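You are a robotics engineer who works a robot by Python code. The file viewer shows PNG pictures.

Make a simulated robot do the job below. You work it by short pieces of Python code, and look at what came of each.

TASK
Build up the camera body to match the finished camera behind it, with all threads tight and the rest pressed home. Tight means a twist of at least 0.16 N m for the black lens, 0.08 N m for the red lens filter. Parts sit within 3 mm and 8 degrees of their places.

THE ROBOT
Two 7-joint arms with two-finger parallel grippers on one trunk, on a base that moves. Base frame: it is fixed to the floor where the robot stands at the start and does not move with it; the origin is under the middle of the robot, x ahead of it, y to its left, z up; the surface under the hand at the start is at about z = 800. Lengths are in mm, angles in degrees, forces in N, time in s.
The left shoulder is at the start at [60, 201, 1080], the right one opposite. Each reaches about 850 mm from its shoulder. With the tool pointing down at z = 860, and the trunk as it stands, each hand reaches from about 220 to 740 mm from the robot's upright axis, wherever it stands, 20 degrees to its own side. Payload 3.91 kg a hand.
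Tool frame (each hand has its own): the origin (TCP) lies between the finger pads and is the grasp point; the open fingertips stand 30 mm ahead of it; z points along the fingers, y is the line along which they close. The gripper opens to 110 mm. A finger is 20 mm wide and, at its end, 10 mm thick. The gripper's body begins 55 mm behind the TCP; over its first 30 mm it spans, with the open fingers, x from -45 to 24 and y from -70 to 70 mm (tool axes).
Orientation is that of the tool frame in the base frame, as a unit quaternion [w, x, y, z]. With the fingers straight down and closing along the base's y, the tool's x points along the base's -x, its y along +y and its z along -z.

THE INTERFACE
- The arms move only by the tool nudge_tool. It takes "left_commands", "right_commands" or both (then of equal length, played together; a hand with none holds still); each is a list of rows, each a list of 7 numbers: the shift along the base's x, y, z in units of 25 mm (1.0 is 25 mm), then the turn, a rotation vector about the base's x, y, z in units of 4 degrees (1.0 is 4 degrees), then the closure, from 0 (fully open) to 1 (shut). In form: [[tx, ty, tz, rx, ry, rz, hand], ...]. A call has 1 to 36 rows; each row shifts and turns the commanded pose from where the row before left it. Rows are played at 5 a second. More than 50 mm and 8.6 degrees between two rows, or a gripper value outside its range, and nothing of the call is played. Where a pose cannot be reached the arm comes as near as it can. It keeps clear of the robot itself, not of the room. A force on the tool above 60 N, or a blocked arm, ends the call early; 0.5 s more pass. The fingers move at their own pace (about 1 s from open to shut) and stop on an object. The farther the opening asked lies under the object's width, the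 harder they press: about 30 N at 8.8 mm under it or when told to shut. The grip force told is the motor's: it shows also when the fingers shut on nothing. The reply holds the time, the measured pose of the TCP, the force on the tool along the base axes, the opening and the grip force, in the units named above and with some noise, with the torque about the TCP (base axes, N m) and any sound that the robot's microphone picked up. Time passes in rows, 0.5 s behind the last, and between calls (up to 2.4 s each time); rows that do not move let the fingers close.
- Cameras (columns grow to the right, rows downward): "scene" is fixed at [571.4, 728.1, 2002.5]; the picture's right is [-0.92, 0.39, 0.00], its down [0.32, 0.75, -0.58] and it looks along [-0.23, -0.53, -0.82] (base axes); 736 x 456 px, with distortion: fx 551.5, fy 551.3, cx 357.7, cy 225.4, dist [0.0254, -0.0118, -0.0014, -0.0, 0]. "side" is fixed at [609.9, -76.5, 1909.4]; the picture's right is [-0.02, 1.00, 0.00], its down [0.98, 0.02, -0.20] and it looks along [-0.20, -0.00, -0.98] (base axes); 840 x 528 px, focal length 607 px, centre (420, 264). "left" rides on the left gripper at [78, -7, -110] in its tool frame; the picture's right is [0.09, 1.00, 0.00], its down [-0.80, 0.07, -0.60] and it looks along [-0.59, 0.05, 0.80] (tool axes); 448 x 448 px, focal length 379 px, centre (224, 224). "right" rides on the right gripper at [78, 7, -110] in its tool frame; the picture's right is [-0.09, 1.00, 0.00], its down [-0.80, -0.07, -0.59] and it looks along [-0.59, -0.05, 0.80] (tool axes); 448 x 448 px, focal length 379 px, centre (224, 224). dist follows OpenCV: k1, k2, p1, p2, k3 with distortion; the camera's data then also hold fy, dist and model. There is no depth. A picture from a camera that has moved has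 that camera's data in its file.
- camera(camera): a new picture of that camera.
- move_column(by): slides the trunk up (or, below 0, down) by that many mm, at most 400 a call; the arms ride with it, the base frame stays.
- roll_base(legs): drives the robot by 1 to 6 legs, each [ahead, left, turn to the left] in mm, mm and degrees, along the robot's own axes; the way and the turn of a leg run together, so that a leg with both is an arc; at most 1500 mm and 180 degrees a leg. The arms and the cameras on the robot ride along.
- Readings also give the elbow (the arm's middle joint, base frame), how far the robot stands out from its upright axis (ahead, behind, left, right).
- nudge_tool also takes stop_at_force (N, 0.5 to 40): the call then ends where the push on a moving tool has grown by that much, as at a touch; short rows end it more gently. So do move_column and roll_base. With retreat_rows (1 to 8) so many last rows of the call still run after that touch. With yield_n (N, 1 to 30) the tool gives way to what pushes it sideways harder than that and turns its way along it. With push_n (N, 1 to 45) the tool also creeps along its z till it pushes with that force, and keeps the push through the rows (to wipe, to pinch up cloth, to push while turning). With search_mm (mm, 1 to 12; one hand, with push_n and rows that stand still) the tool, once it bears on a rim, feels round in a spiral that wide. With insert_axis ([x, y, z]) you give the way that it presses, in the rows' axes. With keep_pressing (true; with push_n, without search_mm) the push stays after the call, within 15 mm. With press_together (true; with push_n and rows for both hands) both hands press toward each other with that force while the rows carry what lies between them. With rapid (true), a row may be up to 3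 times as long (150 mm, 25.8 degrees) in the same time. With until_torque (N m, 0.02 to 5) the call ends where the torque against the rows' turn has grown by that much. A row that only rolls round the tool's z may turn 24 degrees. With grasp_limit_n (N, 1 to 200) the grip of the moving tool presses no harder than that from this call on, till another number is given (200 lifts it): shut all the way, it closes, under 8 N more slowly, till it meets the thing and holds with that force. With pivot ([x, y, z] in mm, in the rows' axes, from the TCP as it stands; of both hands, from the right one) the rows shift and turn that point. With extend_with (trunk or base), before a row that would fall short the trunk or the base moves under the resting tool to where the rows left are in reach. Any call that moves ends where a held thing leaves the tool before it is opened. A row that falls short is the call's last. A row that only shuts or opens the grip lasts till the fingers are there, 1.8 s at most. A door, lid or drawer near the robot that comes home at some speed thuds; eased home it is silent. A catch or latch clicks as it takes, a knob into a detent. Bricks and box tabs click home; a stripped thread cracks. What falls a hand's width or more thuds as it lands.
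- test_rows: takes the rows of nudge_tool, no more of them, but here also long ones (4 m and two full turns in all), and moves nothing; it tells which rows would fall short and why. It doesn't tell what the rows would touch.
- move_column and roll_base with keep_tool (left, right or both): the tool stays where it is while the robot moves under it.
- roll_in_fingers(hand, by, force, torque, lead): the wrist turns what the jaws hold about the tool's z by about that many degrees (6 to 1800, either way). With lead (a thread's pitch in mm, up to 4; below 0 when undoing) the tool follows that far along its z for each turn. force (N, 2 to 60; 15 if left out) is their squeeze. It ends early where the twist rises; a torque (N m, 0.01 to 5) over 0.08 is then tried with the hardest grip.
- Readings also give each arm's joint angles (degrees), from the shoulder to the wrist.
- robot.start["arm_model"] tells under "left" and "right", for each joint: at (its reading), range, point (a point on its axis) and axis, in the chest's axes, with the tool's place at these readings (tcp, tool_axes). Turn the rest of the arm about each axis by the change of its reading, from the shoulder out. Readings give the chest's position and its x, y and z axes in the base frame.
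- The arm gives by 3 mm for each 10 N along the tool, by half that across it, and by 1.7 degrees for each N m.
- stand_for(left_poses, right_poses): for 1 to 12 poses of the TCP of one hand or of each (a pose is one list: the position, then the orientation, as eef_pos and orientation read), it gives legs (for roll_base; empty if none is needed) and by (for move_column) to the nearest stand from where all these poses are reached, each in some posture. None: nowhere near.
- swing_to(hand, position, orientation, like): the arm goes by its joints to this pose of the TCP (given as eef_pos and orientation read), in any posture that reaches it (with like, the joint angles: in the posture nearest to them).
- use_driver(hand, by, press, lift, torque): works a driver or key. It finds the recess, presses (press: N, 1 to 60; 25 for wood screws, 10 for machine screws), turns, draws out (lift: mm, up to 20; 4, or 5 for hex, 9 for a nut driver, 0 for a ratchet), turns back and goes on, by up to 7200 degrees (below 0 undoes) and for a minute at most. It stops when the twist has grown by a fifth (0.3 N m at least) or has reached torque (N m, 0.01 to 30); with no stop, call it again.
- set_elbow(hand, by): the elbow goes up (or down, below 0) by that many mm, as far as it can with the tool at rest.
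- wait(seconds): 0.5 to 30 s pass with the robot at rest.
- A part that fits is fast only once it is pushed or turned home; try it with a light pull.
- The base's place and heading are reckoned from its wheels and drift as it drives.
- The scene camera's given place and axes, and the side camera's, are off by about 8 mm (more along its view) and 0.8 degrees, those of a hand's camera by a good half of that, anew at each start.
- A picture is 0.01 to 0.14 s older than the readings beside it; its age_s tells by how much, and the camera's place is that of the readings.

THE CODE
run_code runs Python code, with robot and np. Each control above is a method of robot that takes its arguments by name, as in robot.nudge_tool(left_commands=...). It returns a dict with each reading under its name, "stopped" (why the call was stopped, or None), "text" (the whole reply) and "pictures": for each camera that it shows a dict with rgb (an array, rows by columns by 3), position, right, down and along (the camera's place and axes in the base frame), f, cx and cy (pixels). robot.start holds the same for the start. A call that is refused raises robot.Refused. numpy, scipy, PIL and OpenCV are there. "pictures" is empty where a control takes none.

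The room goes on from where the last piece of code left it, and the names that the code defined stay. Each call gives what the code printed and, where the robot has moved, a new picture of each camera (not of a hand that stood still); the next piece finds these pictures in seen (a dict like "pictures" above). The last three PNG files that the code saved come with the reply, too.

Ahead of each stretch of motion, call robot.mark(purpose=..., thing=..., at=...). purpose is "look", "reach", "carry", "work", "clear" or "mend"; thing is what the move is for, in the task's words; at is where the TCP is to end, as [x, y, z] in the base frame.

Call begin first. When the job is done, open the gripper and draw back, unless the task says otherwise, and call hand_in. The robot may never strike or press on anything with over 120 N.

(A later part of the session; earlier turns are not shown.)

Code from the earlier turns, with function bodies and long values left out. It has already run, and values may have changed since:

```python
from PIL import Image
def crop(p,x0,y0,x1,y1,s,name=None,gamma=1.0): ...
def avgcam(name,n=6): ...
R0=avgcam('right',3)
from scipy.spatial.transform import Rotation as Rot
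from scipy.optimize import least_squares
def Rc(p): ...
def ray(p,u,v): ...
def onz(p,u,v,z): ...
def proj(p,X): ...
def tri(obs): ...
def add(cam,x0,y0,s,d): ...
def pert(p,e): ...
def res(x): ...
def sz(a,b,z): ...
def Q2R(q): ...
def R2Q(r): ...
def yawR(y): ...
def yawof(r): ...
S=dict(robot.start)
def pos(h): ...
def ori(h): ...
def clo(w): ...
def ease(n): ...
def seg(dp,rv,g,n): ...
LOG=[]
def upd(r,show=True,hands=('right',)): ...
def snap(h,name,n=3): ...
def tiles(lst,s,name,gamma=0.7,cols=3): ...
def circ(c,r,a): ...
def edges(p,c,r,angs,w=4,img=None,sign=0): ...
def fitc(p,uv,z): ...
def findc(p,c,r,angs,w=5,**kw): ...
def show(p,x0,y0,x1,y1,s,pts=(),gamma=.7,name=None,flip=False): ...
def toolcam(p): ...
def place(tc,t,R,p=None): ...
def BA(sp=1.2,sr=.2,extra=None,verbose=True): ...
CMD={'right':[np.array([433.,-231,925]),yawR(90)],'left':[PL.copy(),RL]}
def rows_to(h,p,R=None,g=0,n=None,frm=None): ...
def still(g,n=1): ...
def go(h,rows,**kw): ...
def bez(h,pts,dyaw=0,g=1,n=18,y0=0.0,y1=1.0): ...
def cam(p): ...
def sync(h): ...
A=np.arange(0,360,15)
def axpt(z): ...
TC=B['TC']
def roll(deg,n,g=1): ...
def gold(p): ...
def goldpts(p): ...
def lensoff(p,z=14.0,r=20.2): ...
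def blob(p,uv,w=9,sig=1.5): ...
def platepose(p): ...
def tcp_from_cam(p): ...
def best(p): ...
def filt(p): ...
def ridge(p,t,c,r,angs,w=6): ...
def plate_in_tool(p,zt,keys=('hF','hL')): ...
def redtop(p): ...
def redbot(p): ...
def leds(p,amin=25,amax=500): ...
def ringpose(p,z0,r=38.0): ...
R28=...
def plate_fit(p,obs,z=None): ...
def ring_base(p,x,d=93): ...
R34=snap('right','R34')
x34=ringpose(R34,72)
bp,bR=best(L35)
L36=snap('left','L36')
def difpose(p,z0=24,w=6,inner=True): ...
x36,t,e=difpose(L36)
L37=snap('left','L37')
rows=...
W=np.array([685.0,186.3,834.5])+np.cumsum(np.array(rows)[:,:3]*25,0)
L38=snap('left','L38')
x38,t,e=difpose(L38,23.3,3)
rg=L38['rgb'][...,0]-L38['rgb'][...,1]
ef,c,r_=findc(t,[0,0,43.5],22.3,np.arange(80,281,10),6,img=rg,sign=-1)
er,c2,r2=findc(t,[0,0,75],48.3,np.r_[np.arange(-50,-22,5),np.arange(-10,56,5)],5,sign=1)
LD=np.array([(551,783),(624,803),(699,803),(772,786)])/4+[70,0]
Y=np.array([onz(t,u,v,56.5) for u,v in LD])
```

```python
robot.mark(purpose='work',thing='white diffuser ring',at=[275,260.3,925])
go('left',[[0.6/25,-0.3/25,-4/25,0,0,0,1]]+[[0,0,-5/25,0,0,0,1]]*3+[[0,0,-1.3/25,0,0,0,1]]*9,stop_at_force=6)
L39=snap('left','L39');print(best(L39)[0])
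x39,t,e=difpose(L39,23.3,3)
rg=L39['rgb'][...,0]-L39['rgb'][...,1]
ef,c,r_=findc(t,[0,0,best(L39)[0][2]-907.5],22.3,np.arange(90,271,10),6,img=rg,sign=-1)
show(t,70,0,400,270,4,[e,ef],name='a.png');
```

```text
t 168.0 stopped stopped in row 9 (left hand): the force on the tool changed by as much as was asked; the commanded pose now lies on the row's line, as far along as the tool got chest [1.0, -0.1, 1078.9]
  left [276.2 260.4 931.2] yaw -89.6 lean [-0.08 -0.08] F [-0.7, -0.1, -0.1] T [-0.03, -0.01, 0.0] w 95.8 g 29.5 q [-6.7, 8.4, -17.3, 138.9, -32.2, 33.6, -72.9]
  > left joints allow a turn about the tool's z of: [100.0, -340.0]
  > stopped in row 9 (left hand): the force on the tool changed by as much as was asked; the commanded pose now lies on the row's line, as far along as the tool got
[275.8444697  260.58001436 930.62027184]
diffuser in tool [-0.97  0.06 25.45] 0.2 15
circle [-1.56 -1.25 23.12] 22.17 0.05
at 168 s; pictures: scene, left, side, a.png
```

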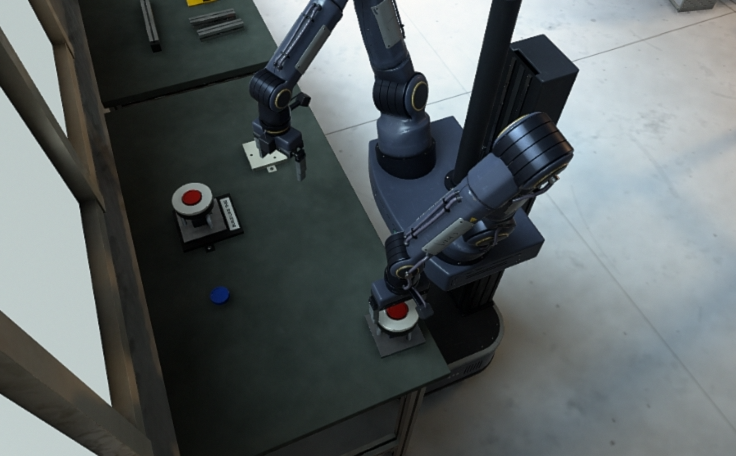

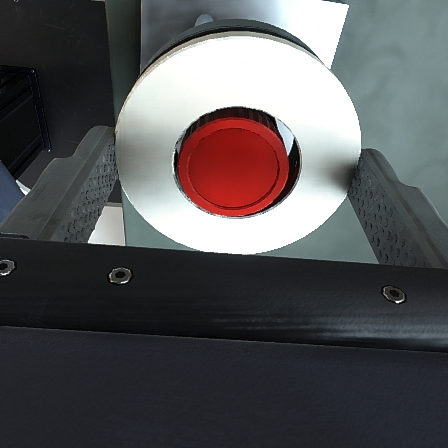

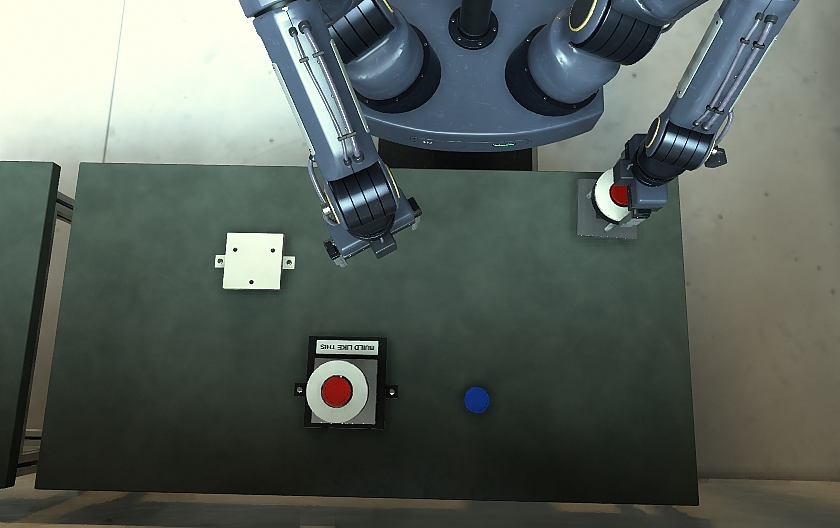

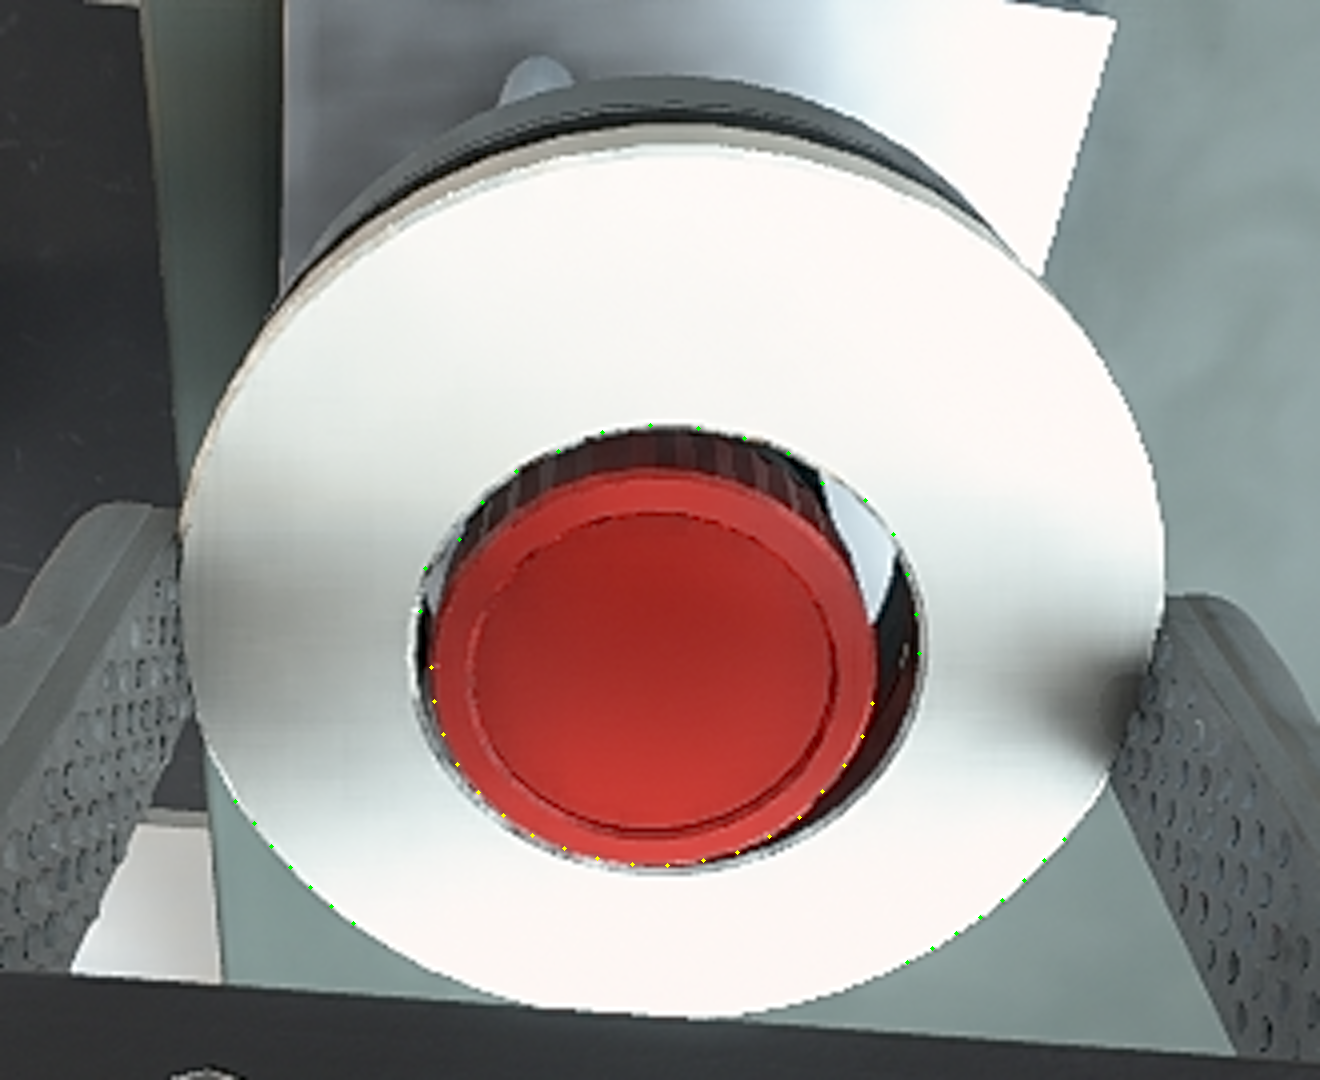

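```python
tr=dict(TC['right'],rgb=R28['rgb'])
e_=edges(tr,[-1.5,0,26],48.5,np.r_[np.arange(-35,-8,4),np.arange(10,40,4)],4,sign=1)
print('ring wall r',np.round([np.linalg.norm(onz(tr,u,v,26)[:2]-[-1.55,-0.05]) for u,v in e_],1))
for p,zt in((L38,74.5),(L39,54)):
    t=dict(TC['left'],rgb=p['rgb']); e_=edges(t,[-0.5,0,zt],49,np.arange(-10,46,4),4,sign=1); Y=np.array([onz(t,u,v,zt)[:2] for u,v in e_])
    for rr in(48.5,49): print(rr,least_squares(lambda x:np.linalg.norm(Y-x,axis=1)-rr,[0,0],loss='soft_l1',f_scale=.1).x.round(2))
# ring vs filter in the right picture after release
tr=dict(TC['right'],rgb=R34['rgb'])
e_=edges(tr,[-1.5,0,58],22.3,np.arange(90,271,10),4,img=R34['rgb'][...,0]-R34['rgb'][...,1],sign=-1)
for z in(57,58,59,60): print('filter',fitc(tr,e_,z)[:2],'ring',x34[:3].round(2))
def diftilt(p,x0=(0,0,23.3)):
    t=dict(TC['left'],rgb=p['rgb'])
    eo=edges(t,x0,48,np.r_[np.arange(110,160,4),np.arange(200,250,4)],4,sign=-1); eo=eo[eo[:,1]<236+eo[:,0]*0.068-2]
    ei=edges(t,x0,25,np.arange(-35,36,7),4,sign=1,img=p['rgb'][...,1])
    eb=edges(t,np.array(x0)+[0,0,7],48.2,np.arange(-35,36,7),3,sign=-1)
    def res(x):
        Rr=Rot.from_rotvec(np.radians([0,x[3],0])); n=Rr.apply([0,0,1]); r=[]
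        for E,rr,dz in((eo,48.05,0),(ei,25.15,0),(eb,48.1,7)):
            c=x[:3]+n*dz
            for u,v in E:
                o,d=ray(t,u,v); r.append(np.linalg.norm(o+d*((c-o)@n)/(d@n)-c)-rr)
        return np.r_[r,(x[2]-23.3)*.3]
    s=least_squares(res,[*x0,0],loss='soft_l1',f_scale=.15);print('diffuser',s.x.round(2),np.median(abs(s.fun)).round(2));return s.x
diftilt(L38);diftilt(L39);
```

```text
ring wall r [48.1 48.2 48.1 48.2 48.2 48.2 48.2 48.2 48.3 48.2 48.3 48.3 48.3 48.2
 48.4]
48.5 [-0.01  0.88]
49 [-0.51  0.75]
48.5 [-0.26 -0.68]
49 [-0.76 -0.81]
filter (array([-0.51859928, -0.131149  , 57.        ]), np.float64(22.31277127110461)) ring [-2.08 -0.14 71.19]
filter (array([-0.95904296, -0.19126525, 58.        ]), np.float64(22.45342857850427)) ring [-2.08 -0.14 71.19]
filter (array([-1.3994862, -0.2513818, 59.       ]), np.float64(22.594085518480913)) ring [-2.08 -0.14 71.19]
filter (array([-1.83992894, -0.31149865, 60.        ]), np.float64(22.7347421307683)) ring [-2.08 -0.14 71.19]
diffuser [ 0.24  0.03 22.87  0.4 ] 0.11
diffuser [ 0.08 -0.21 23.16  2.62] 0.05
at 168 s; pictures: none, as the robot has not moved
```

```python
go('left',[[-0.3/25,-0.35/25,-0.3/25,0,0,0,1]]*2+[[0,0,-1.0/25,0,0,0,1]]*4+still(1,2))
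L40=snap('left','L40');print(best(L40)[0]);diftilt(L40)
t=dict(TC['left'],rgb=L40['rgb']);rg=L40['rgb'][...,0]-L40['rgb'][...,1]
ef,c,r_=findc(t,[-1,-0.5,best(L40)[0][2]-907.5],22.3,np.arange(90,271,10),6,img=rg,sign=-1)
def ringoff(p):
    zt=best(p)[0][2]-876.6; t=dict(TC['left'],rgb=p['rgb']); e_=edges(t,[0,0,zt],48.4,np.arange(-10,46,4),3,sign=1); Y=np.array([onz(t,u,v,zt)[:2] for u,v in e_])
    print('ring bottom centre',least_squares(lambda x:np.linalg.norm(Y-x,axis=1)-48.25,[0,0],loss='soft_l1',f_scale=.1).x.round(2))
ringoff(L40)
show(t,70,0,400,270,4,[ef],name='a.png');
```

```text
t 169.6 stopped None chest [0.6, -0.4, 1079.1]
  left [275.4 259.9 927.6] yaw -89.8 lean [-0.24 -0.08] F [-0.9, -0.9, 7.0] T [-0.07, 0.11, -0.03] w 95.7 g 29.5 q [-6.4, 9.2, -17.5, 139.1, -32.4, 32.8, -73.0]
  > left_mean force: [-0.15, -0.85, 6.98]
  > right_mean force: [0.07, -0.08, 0.46]
  > left joints allow a turn about the tool's z of: [100.0, -340.0]
  > heard: snap
[274.99805443 260.70672981 927.48114911]
diffuser [ 0.21  0.   23.13 -0.07] 0.11
circle [-0.72 -0.08 19.98] 22.25 0.05
ring bottom centre [0.01 0.07]
at 170 s; pictures: scene, left, side, a.png
```

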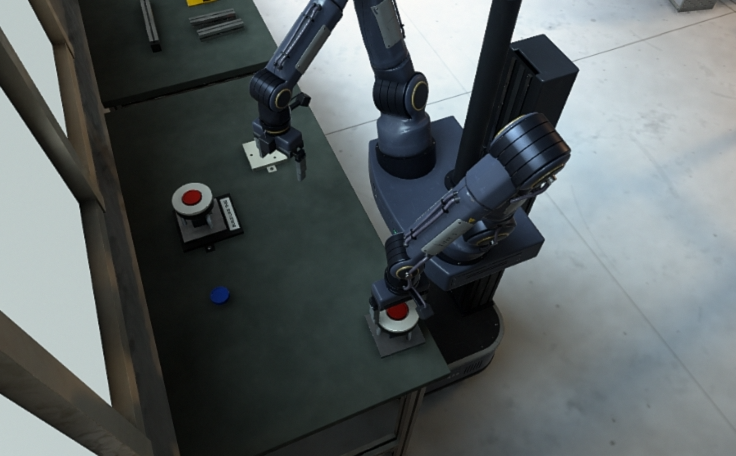

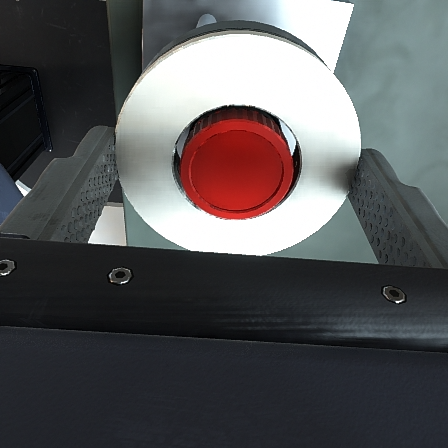

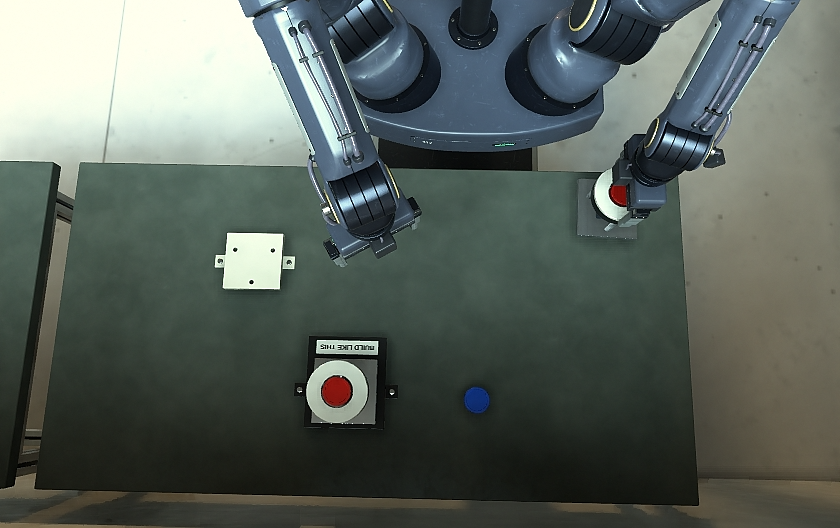

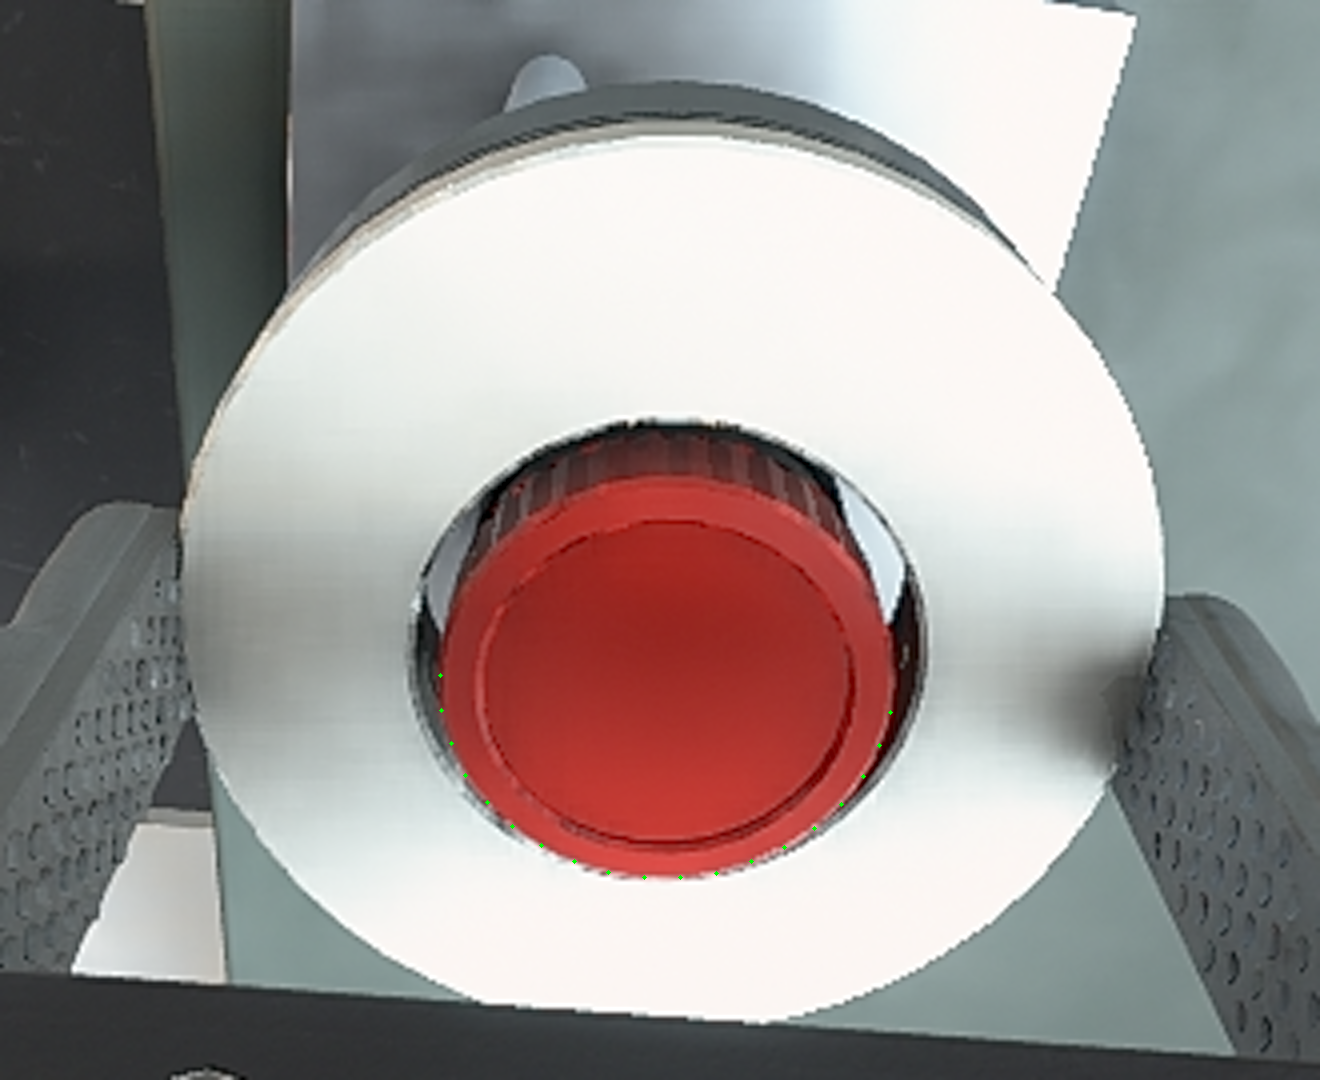

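```python
def filtz(p):
    t=dict(TC['left'],rgb=p['rgb']);rg=p['rgb'][...,0]-p['rgb'][...,1]
    ef,c,r_=findc(t,[-0.7,0,20],22.3,np.arange(90,271,10),4,img=rg,sign=-1);print('filter far edge',round(c[0]-r_,2))
filtz(L40)
go('left',[[0,0,-1.0/25,0,0,0,1]]*3+still(1,2))
L41=snap('left','L41');print(best(L41)[0]);diftilt(L41);filtz(L41)
F=S['left_mean force'][2]; k=np.clip((F-7)/3,2,4.5); up=(F+4)/k; print('k',k,'up',up)
go('left',[[0,0,up/4/25,0,0,0,1]]*4+still(1,2))
L42=snap('left','L42');print(best(L42)[0]);diftilt(L42);filtz(L42)
Image.fromarray(np.vstack([crop(p,100,0,380,230,3,None,.8) for p in(L41,L42)])).save('a.png')
```

```text
circle [-0.71 -0.09 20.  ] 22.26 0.04
filter far edge -22.97
t 170.7 stopped None chest [0.3, 0.4, 1081.2]
  left [275.3 259.8 927.3] yaw -89.8 lean [-0.16 -0.16] F [-3.8, -1.2, 16.1] T [-0.05, 0.1, -0.03] w 95.7 g 29.1 q [-6.4, 9.4, -17.5, 139.0, -32.4, 32.7, -72.9]
  > left_mean force: [-3.56, -1.08, 15.37]
  > right_mean force: [-0.19, 0.05, -0.29]
  > left joints allow a turn about the tool's z of: [100.0, -340.0]
[274.93012019 260.60538046 927.1984241 ]
diffuser [ 0.22 -0.01 23.12 -0.08] 0.11
circle [-0.8   0.01 20.  ] 22.3 0.09
filter far edge -23.1
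k 2.7899999999999996 up 6.942652329749104
t 172.0 stopped None chest [1.9, 1.2, 1079.9]
  left [274.8 261.3 930.7] yaw -89.8 lean [-0.16 -0.16] F [-0.3, -0.9, -0.1] T [-0.03, 0.03, 0.01] w 95.7 g 29.5 q [-6.4, 8.5, -17.4, 139.0, -32.4, 33.3, -73.1]
  > left_mean force: [-0.19, -0.58, -0.23]
  > right_mean force: [-0.08, 0.36, 0.07]
  > left joints allow a turn about the tool's z of: [100.0, -350.0]
  > heard: pop
[274.11763469 261.77948537 930.10441902]
diffuser [ 0.1   0.   23.22 -0.04] 0.12
circle [-0.19 -0.3  20.  ] 21.78 0.05
filter far edge -21.97
at 172 s; pictures: scene, side, a.png
```

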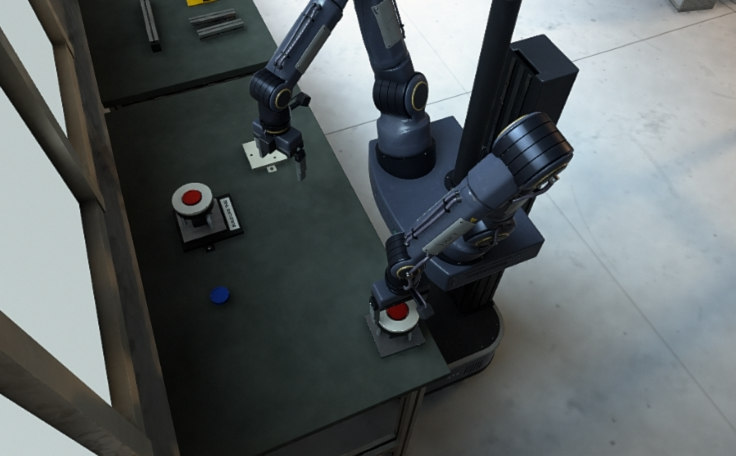

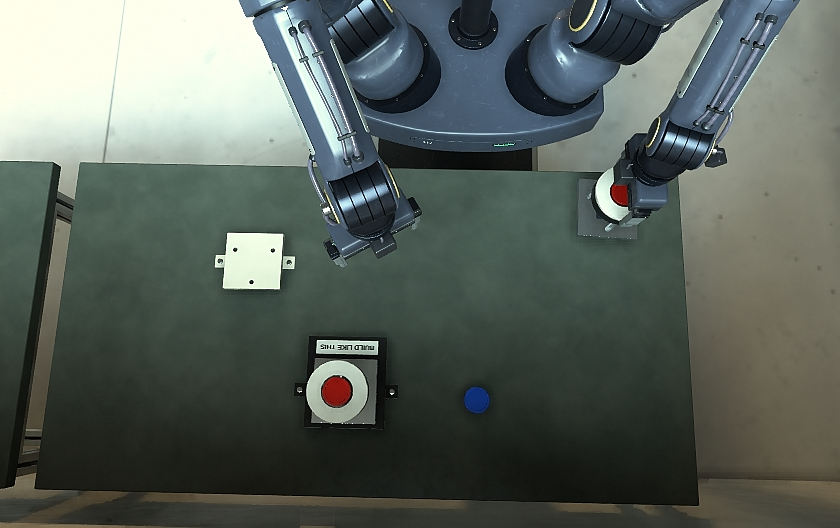

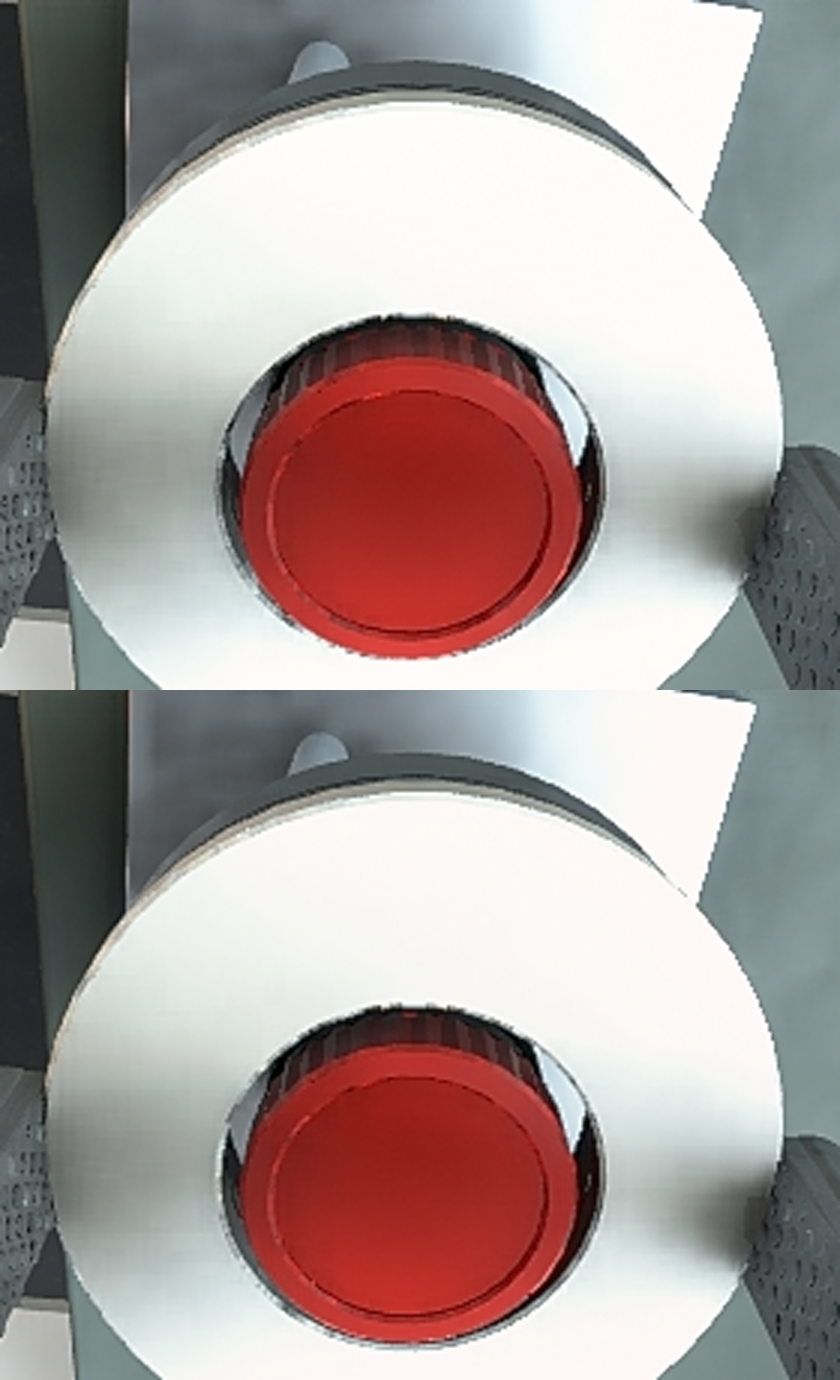

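```python
ringoff(L41);ringoff(L42)
robot.mark(purpose='work',thing='white diffuser ring',at=[275,260.7,927])
go('left',[[0,0,4/25,0,0,0,1]]*2)
L43=snap('left','L43');print(best(L43)[0]);diftilt(L43);ringoff(L43)
t=dict(TC['left'],rgb=L43['rgb']);rg=L43['rgb'][...,0]-L43['rgb'][...,1]
ef,c,r_=findc(t,[-0.5,0,best(L43)[0][2]-908.7],22.1,np.arange(90,271,10),5,img=rg,sign=-1)
show(t,70,0,400,270,4,[ef],name='a.png')
crop(R0,165,215,275,290,11,'b.png',.8);
```

```text
ring bottom centre [0.06 0.01]
ring bottom centre [-0.64 -0.  ]
t 172.8 stopped None chest [1.9, 1.3, 1079.9]
  left [275.3 260.4 937.5] yaw -89.8 lean [-0.08 -0.08] F [-0.1, 1.1, -0.9] T [-0.01, 0.0, 0.0] w 95.7 g 29.6 q [-7.1, 6.8, -16.8, 138.7, -31.7, 35.5, -73.2]
  > left joints allow a turn about the tool's z of: [100.0, -350.0]
[275.13624814 260.67540952 937.03754576]
diffuser [ 0.24  0.   22.9   0.31] 0.12
ring bottom centre [ 0.55 -0.32]
circle [ 0.56 -0.22 28.34] 21.87 0.06
at 173 s; pictures: scene, left, side, a.png, b.png
```

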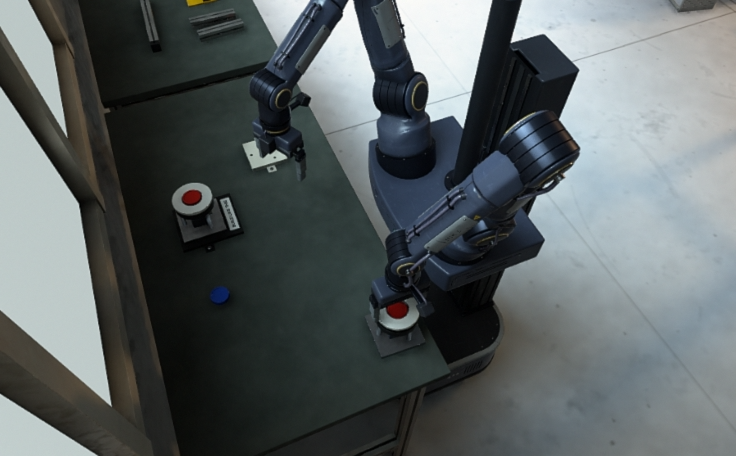

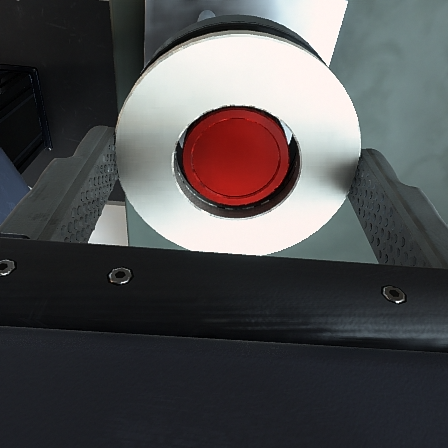

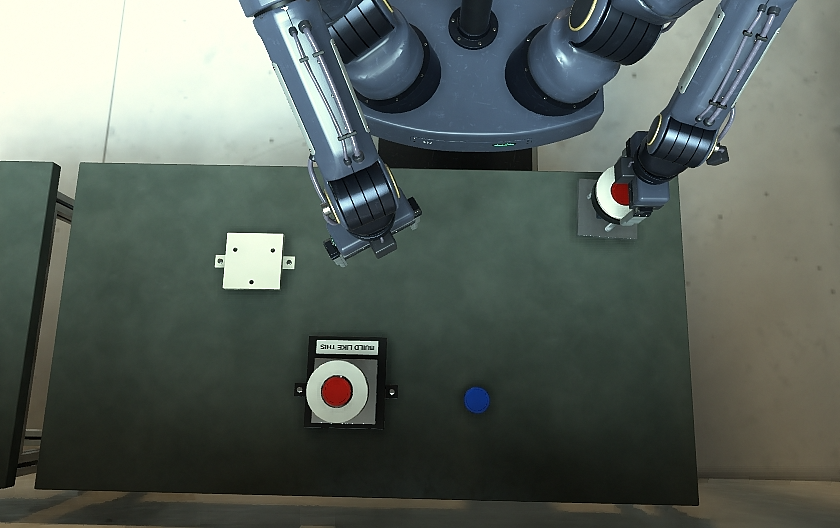

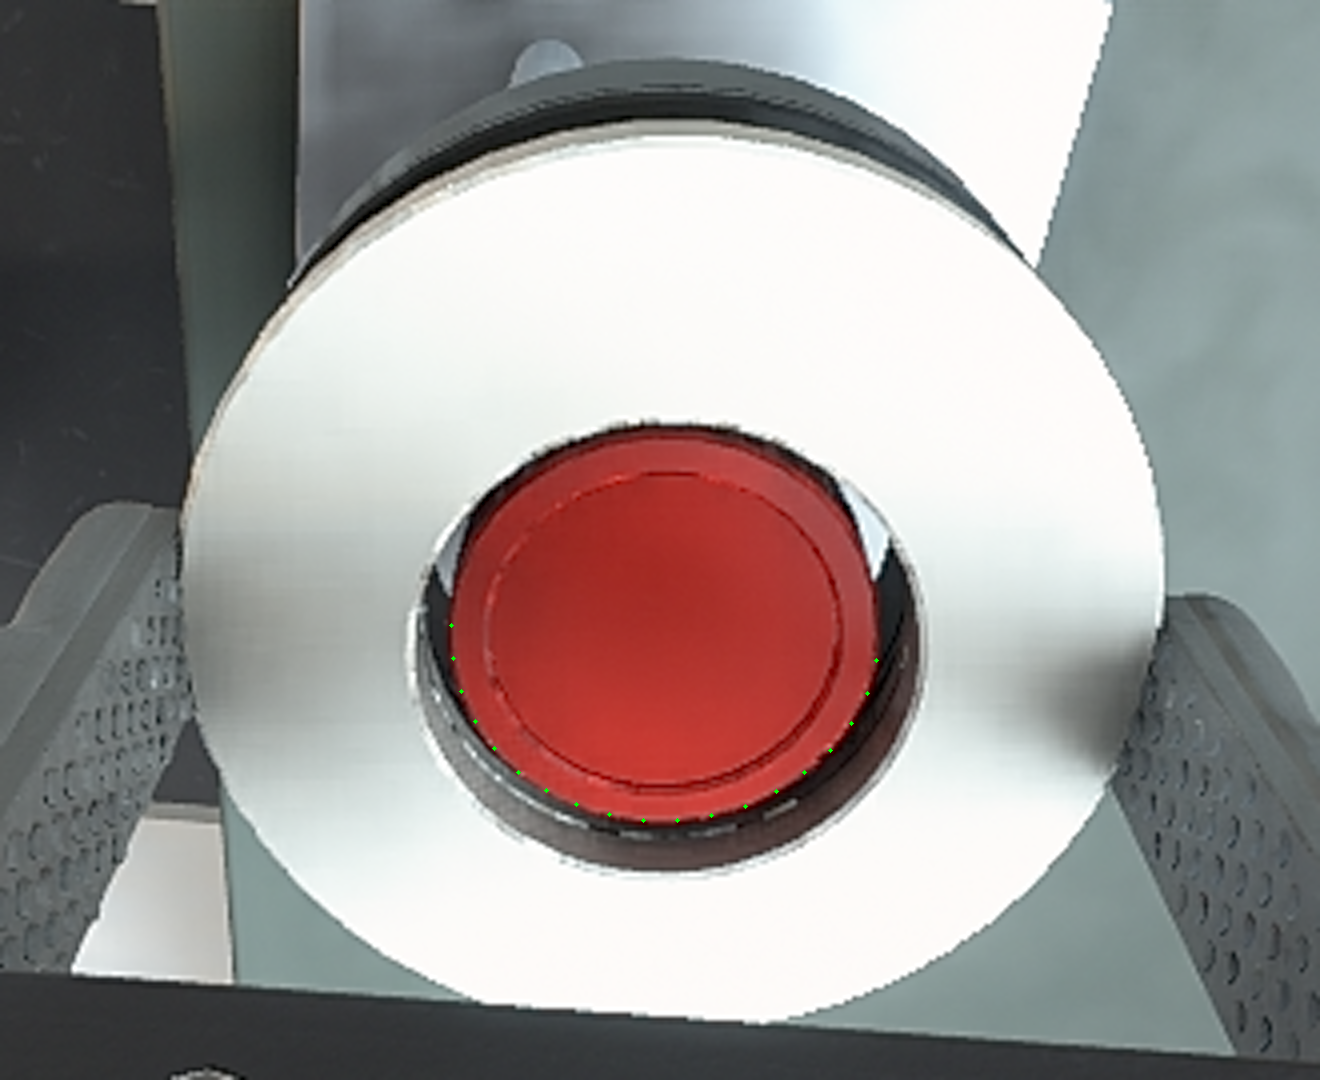

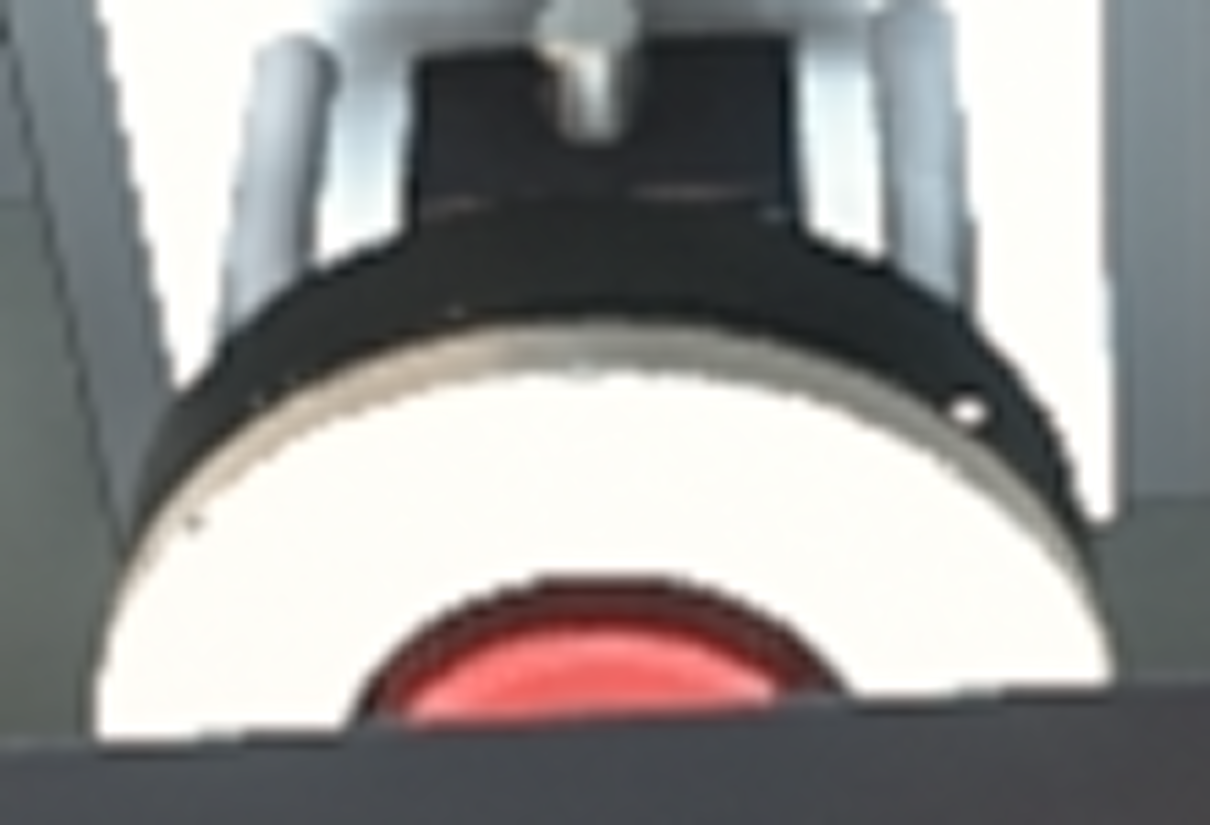

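```python
go('left',[[-0.4/25,0,-3/25,0,0,0,1],[0,0,-2/25,0,0,0,1]]+[[0,0,-1.1/25,0,0,0,1]]*10+still(1,2))
L44=snap('left','L44');print(best(L44)[0]);diftilt(L44);ringoff(L44);filtz(L44)
Image.fromarray(np.vstack([crop(p,100,0,380,230,3,None,.8) for p in(L41,L44)])).save('a.png')
```

```text
t 175.7 stopped None chest [-0.0, -1.2, 1079.6]
  left [274.6 261.4 927.3] yaw -89.8 lean [-0.16 -0.  ] F [-1.9, -0.8, 19.1] T [-0.02, 0.08, -0.03] w 95.7 g 29.3 q [-6.3, 9.3, -17.4, 139.1, -32.7, 32.4, -72.7]
  > left_mean force: [-1.21, 0.23, 17.77]
  > right_mean force: [0.01, -0.11, 0.04]
  > left joints allow a turn about the tool's z of: [100.0, -340.0]
  > heard: snap
[274.4682358  261.47266958 926.04976878]
diffuser [ 0.25 -0.1  22.82  0.15] 0.12
ring bottom centre [ 0.2 -0.2]
circle [-0.75  0.08 20.  ] 22.36 0.07
filter far edge -23.11
at 176 s; pictures: scene, left, side, a.png
```

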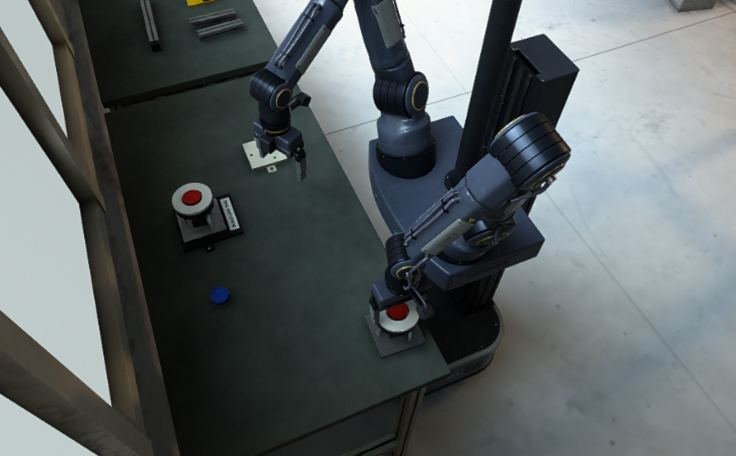

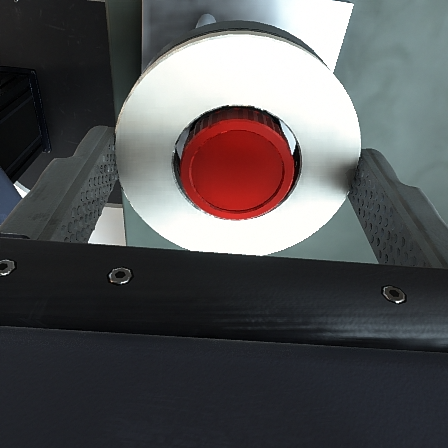

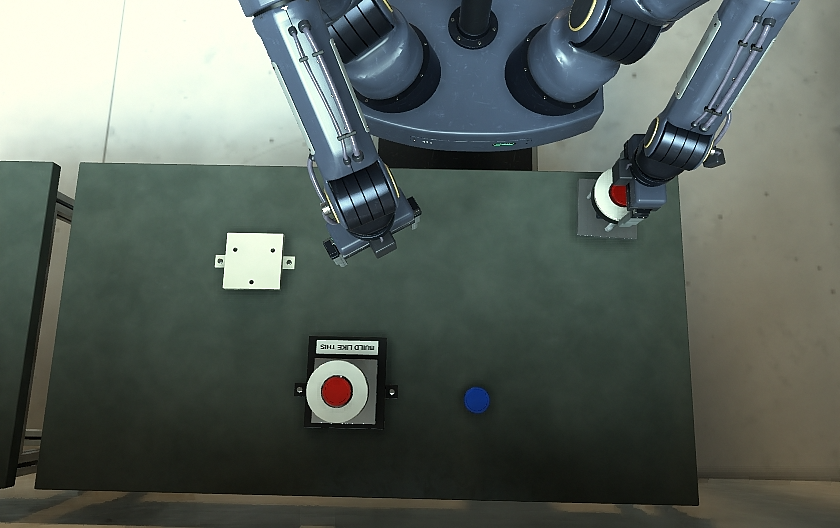

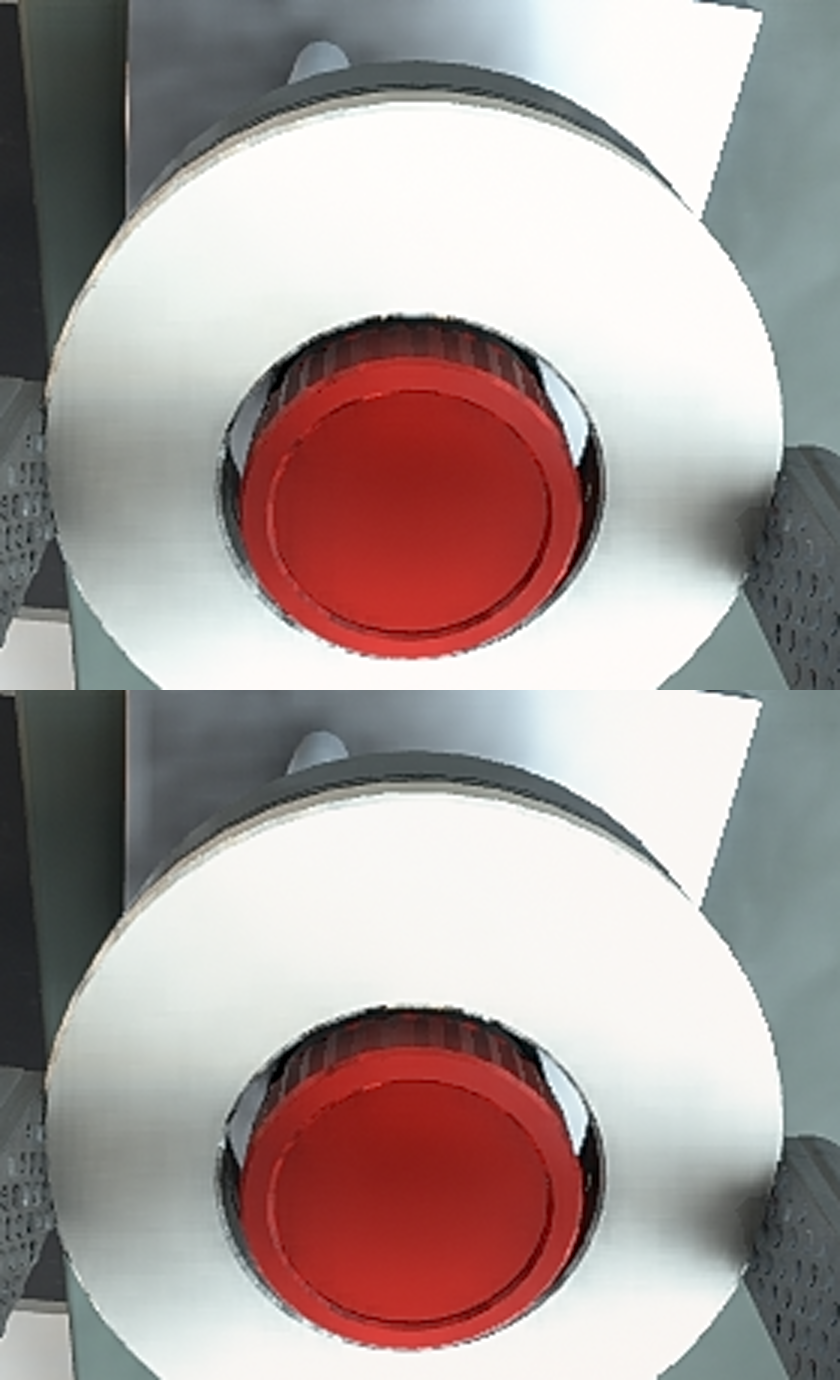

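```python
go('left',[[0,0,1.1/25,0,0,0,1]]*3+still(1,3))
for i in range(4):
    F=S['left_mean force'][2]
    if F<-1.3 or 'heard' in LOG[-1]['text']: break
    go('left',[[0,0,float(np.clip((F+2)/4.5,0.3,1.6))/25,0,0,0,1]]+still(1,3))
L45=snap('left','L45');print(best(L45)[0]);diftilt(L45);ringoff(L45);filtz(L45)
```

```text
t 177.0 stopped None chest [0.4, -1.0, 1079.5]
  left [274.6 261.5 927.3] yaw -89.8 lean [-0.16 -0.  ] F [0.0, 0.0, 8.3] T [-0.03, 0.03, -0.01] w 95.7 g 29.5 q [-6.3, 9.2, -17.4, 139.2, -32.8, 32.5, -72.7]
  > left_mean force: [-0.86, -0.69, 7.78]
  > right_mean force: [-0.22, 0.0, -0.28]
  > left joints allow a turn about the tool's z of: [100.0, -340.0]
t 177.9 stopped None chest [2.0, -0.7, 1079.5]
  left [274.6 261.5 927.3] yaw -89.8 lean [-0.16 -0.16] F [-0.4, -2.6, 1.7] T [-0.01, -0.03, -0.05] w 95.7 g 29.6 q [-6.3, 9.1, -17.4, 139.2, -32.8, 32.5, -72.7]
  > left_mean force: [-0.34, -1.86, 1.88]
  > right_mean force: [0.1, 0.34, 0.11]
  > left joints allow a turn about the tool's z of: [100.0, -340.0]
t 178.8 stopped None chest [1.9, -0.5, 1079.4]
  left [274.9 261.6 927.3] yaw -89.8 lean [-0.16 -0.16] F [-1.7, -0.5, -2.7] T [-0.03, -0.02, -0.01] w 95.7 g 29.4 q [-6.3, 9.2, -17.3, 139.2, -32.7, 32.6, -72.6]
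  > left_mean force: [-2.1, -1.05, -1.7]
  > right_mean force: [0.46, 0.19, 0.04]
  > left joints allow a turn about the tool's z of: [100.0, -340.0]
[274.78891082 261.60318276 926.06492219]
diffuser [ 0.25 -0.1  22.79  0.17] 0.12
ring bottom centre [ 0.21 -0.23]
circle [-0.76  0.05 20.  ] 22.37 0.06
filter far edge -23.13
at 179 s; pictures: scene, side
```

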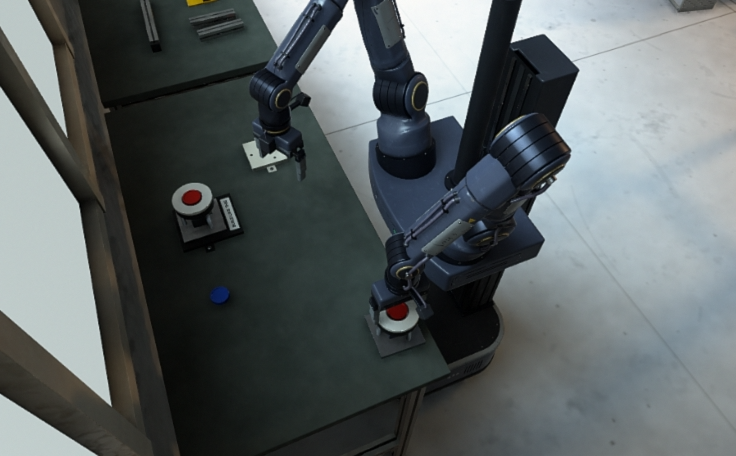

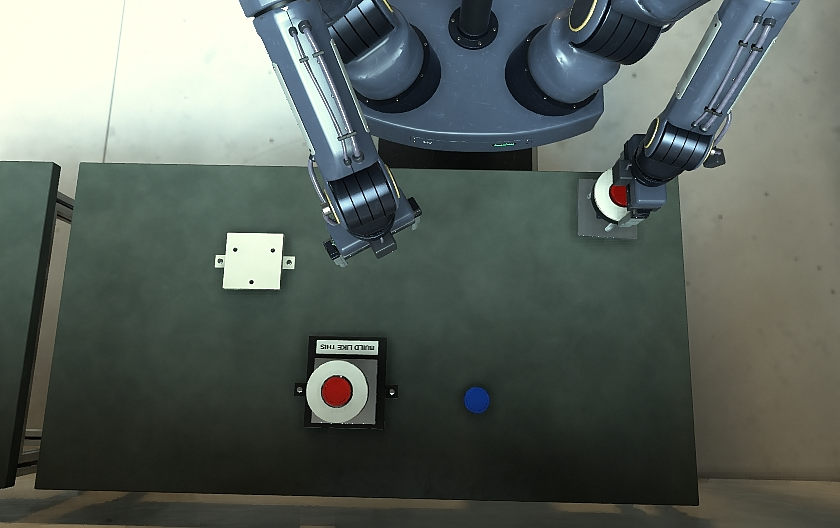

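```python
robot.mark(purpose='clear',thing='white diffuser ring',at=[285,360,1050])
CMD['left']=[pos('left')+[0,0,26],yawR(-90)]
go('left',still(0,2)+[[0,0,10/25,0,0,0,0],[0,0,16/25,0,0,0,0]]+bez('left',[[275,262,1010],[285,360,1050]],0,0,6))
L46=snap('left','L46');SD46=snap('side','SD46',5);SC46=snap('scene','SC46',5)
bp,bR=best(L46);c46=place(TC['left'],bp,bR,L46)
rg=L46['rgb'][...,0]-L46['rgb'][...,1]
ef,cf_,rf_=findc(c46,[275,261.5,907.7],22.3,np.arange(180,361,10),5,img=rg,sign=-1)
crop(L46,140,90,330,260,6,'a.png',.7)
Image.fromarray(np.hstack([crop(SD46,295,345,385,435,7,None,.7),crop(SD46,570,155,660,245,7,None,.7)])).save('b.png')
sd=cam(SD46)
for nm,c0,zp in(('model',[617.8,-213.8],822.2),('mine',[275,261.5],810.7)):
    rg=SD46['rgb'][...,0]-SD46['rgb'][...,1]
    _,a,_=findc(sd,[*c0,zp+97],22.3,A,2,img=rg,sign=-1);_,b,_=findc(sd,[*c0,zp+92.3],48.3,A,2,sign=-1);print(nm,(a-b)[:2].round(2))
```

```text
t 182.3 stopped None chest [1.9, -0.2, 1079.5]
  left [ 284.4  357.4 1050.3] yaw -89.8 lean [-0.24 -0.08] F [0.5, -0.8, 0.5] T [0.0, 0.0, -0.02] w 109.8 g 0.2 q [-3.6, -9.2, -21.8, 120.4, -25.1, 64.0, -97.5]
  > left joints allow a turn about the tool's z of: [80.0, -270.0]
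circle [275.41 261.48 907.7 ] 22.46 0.09
circle [ 617.85 -213.43  919.2 ] 22.65 0.29
circle [ 617.79 -213.75  914.5 ] 48.98 0.16
model [0.06 0.32]
circle [275.38 259.86 907.7 ] 22.61 0.17
circle [276.23 259.39 903.  ] 49.78 0.41
mine [-0.85  0.47]
at 182 s; pictures: scene, left, side, a.png, b.png
```

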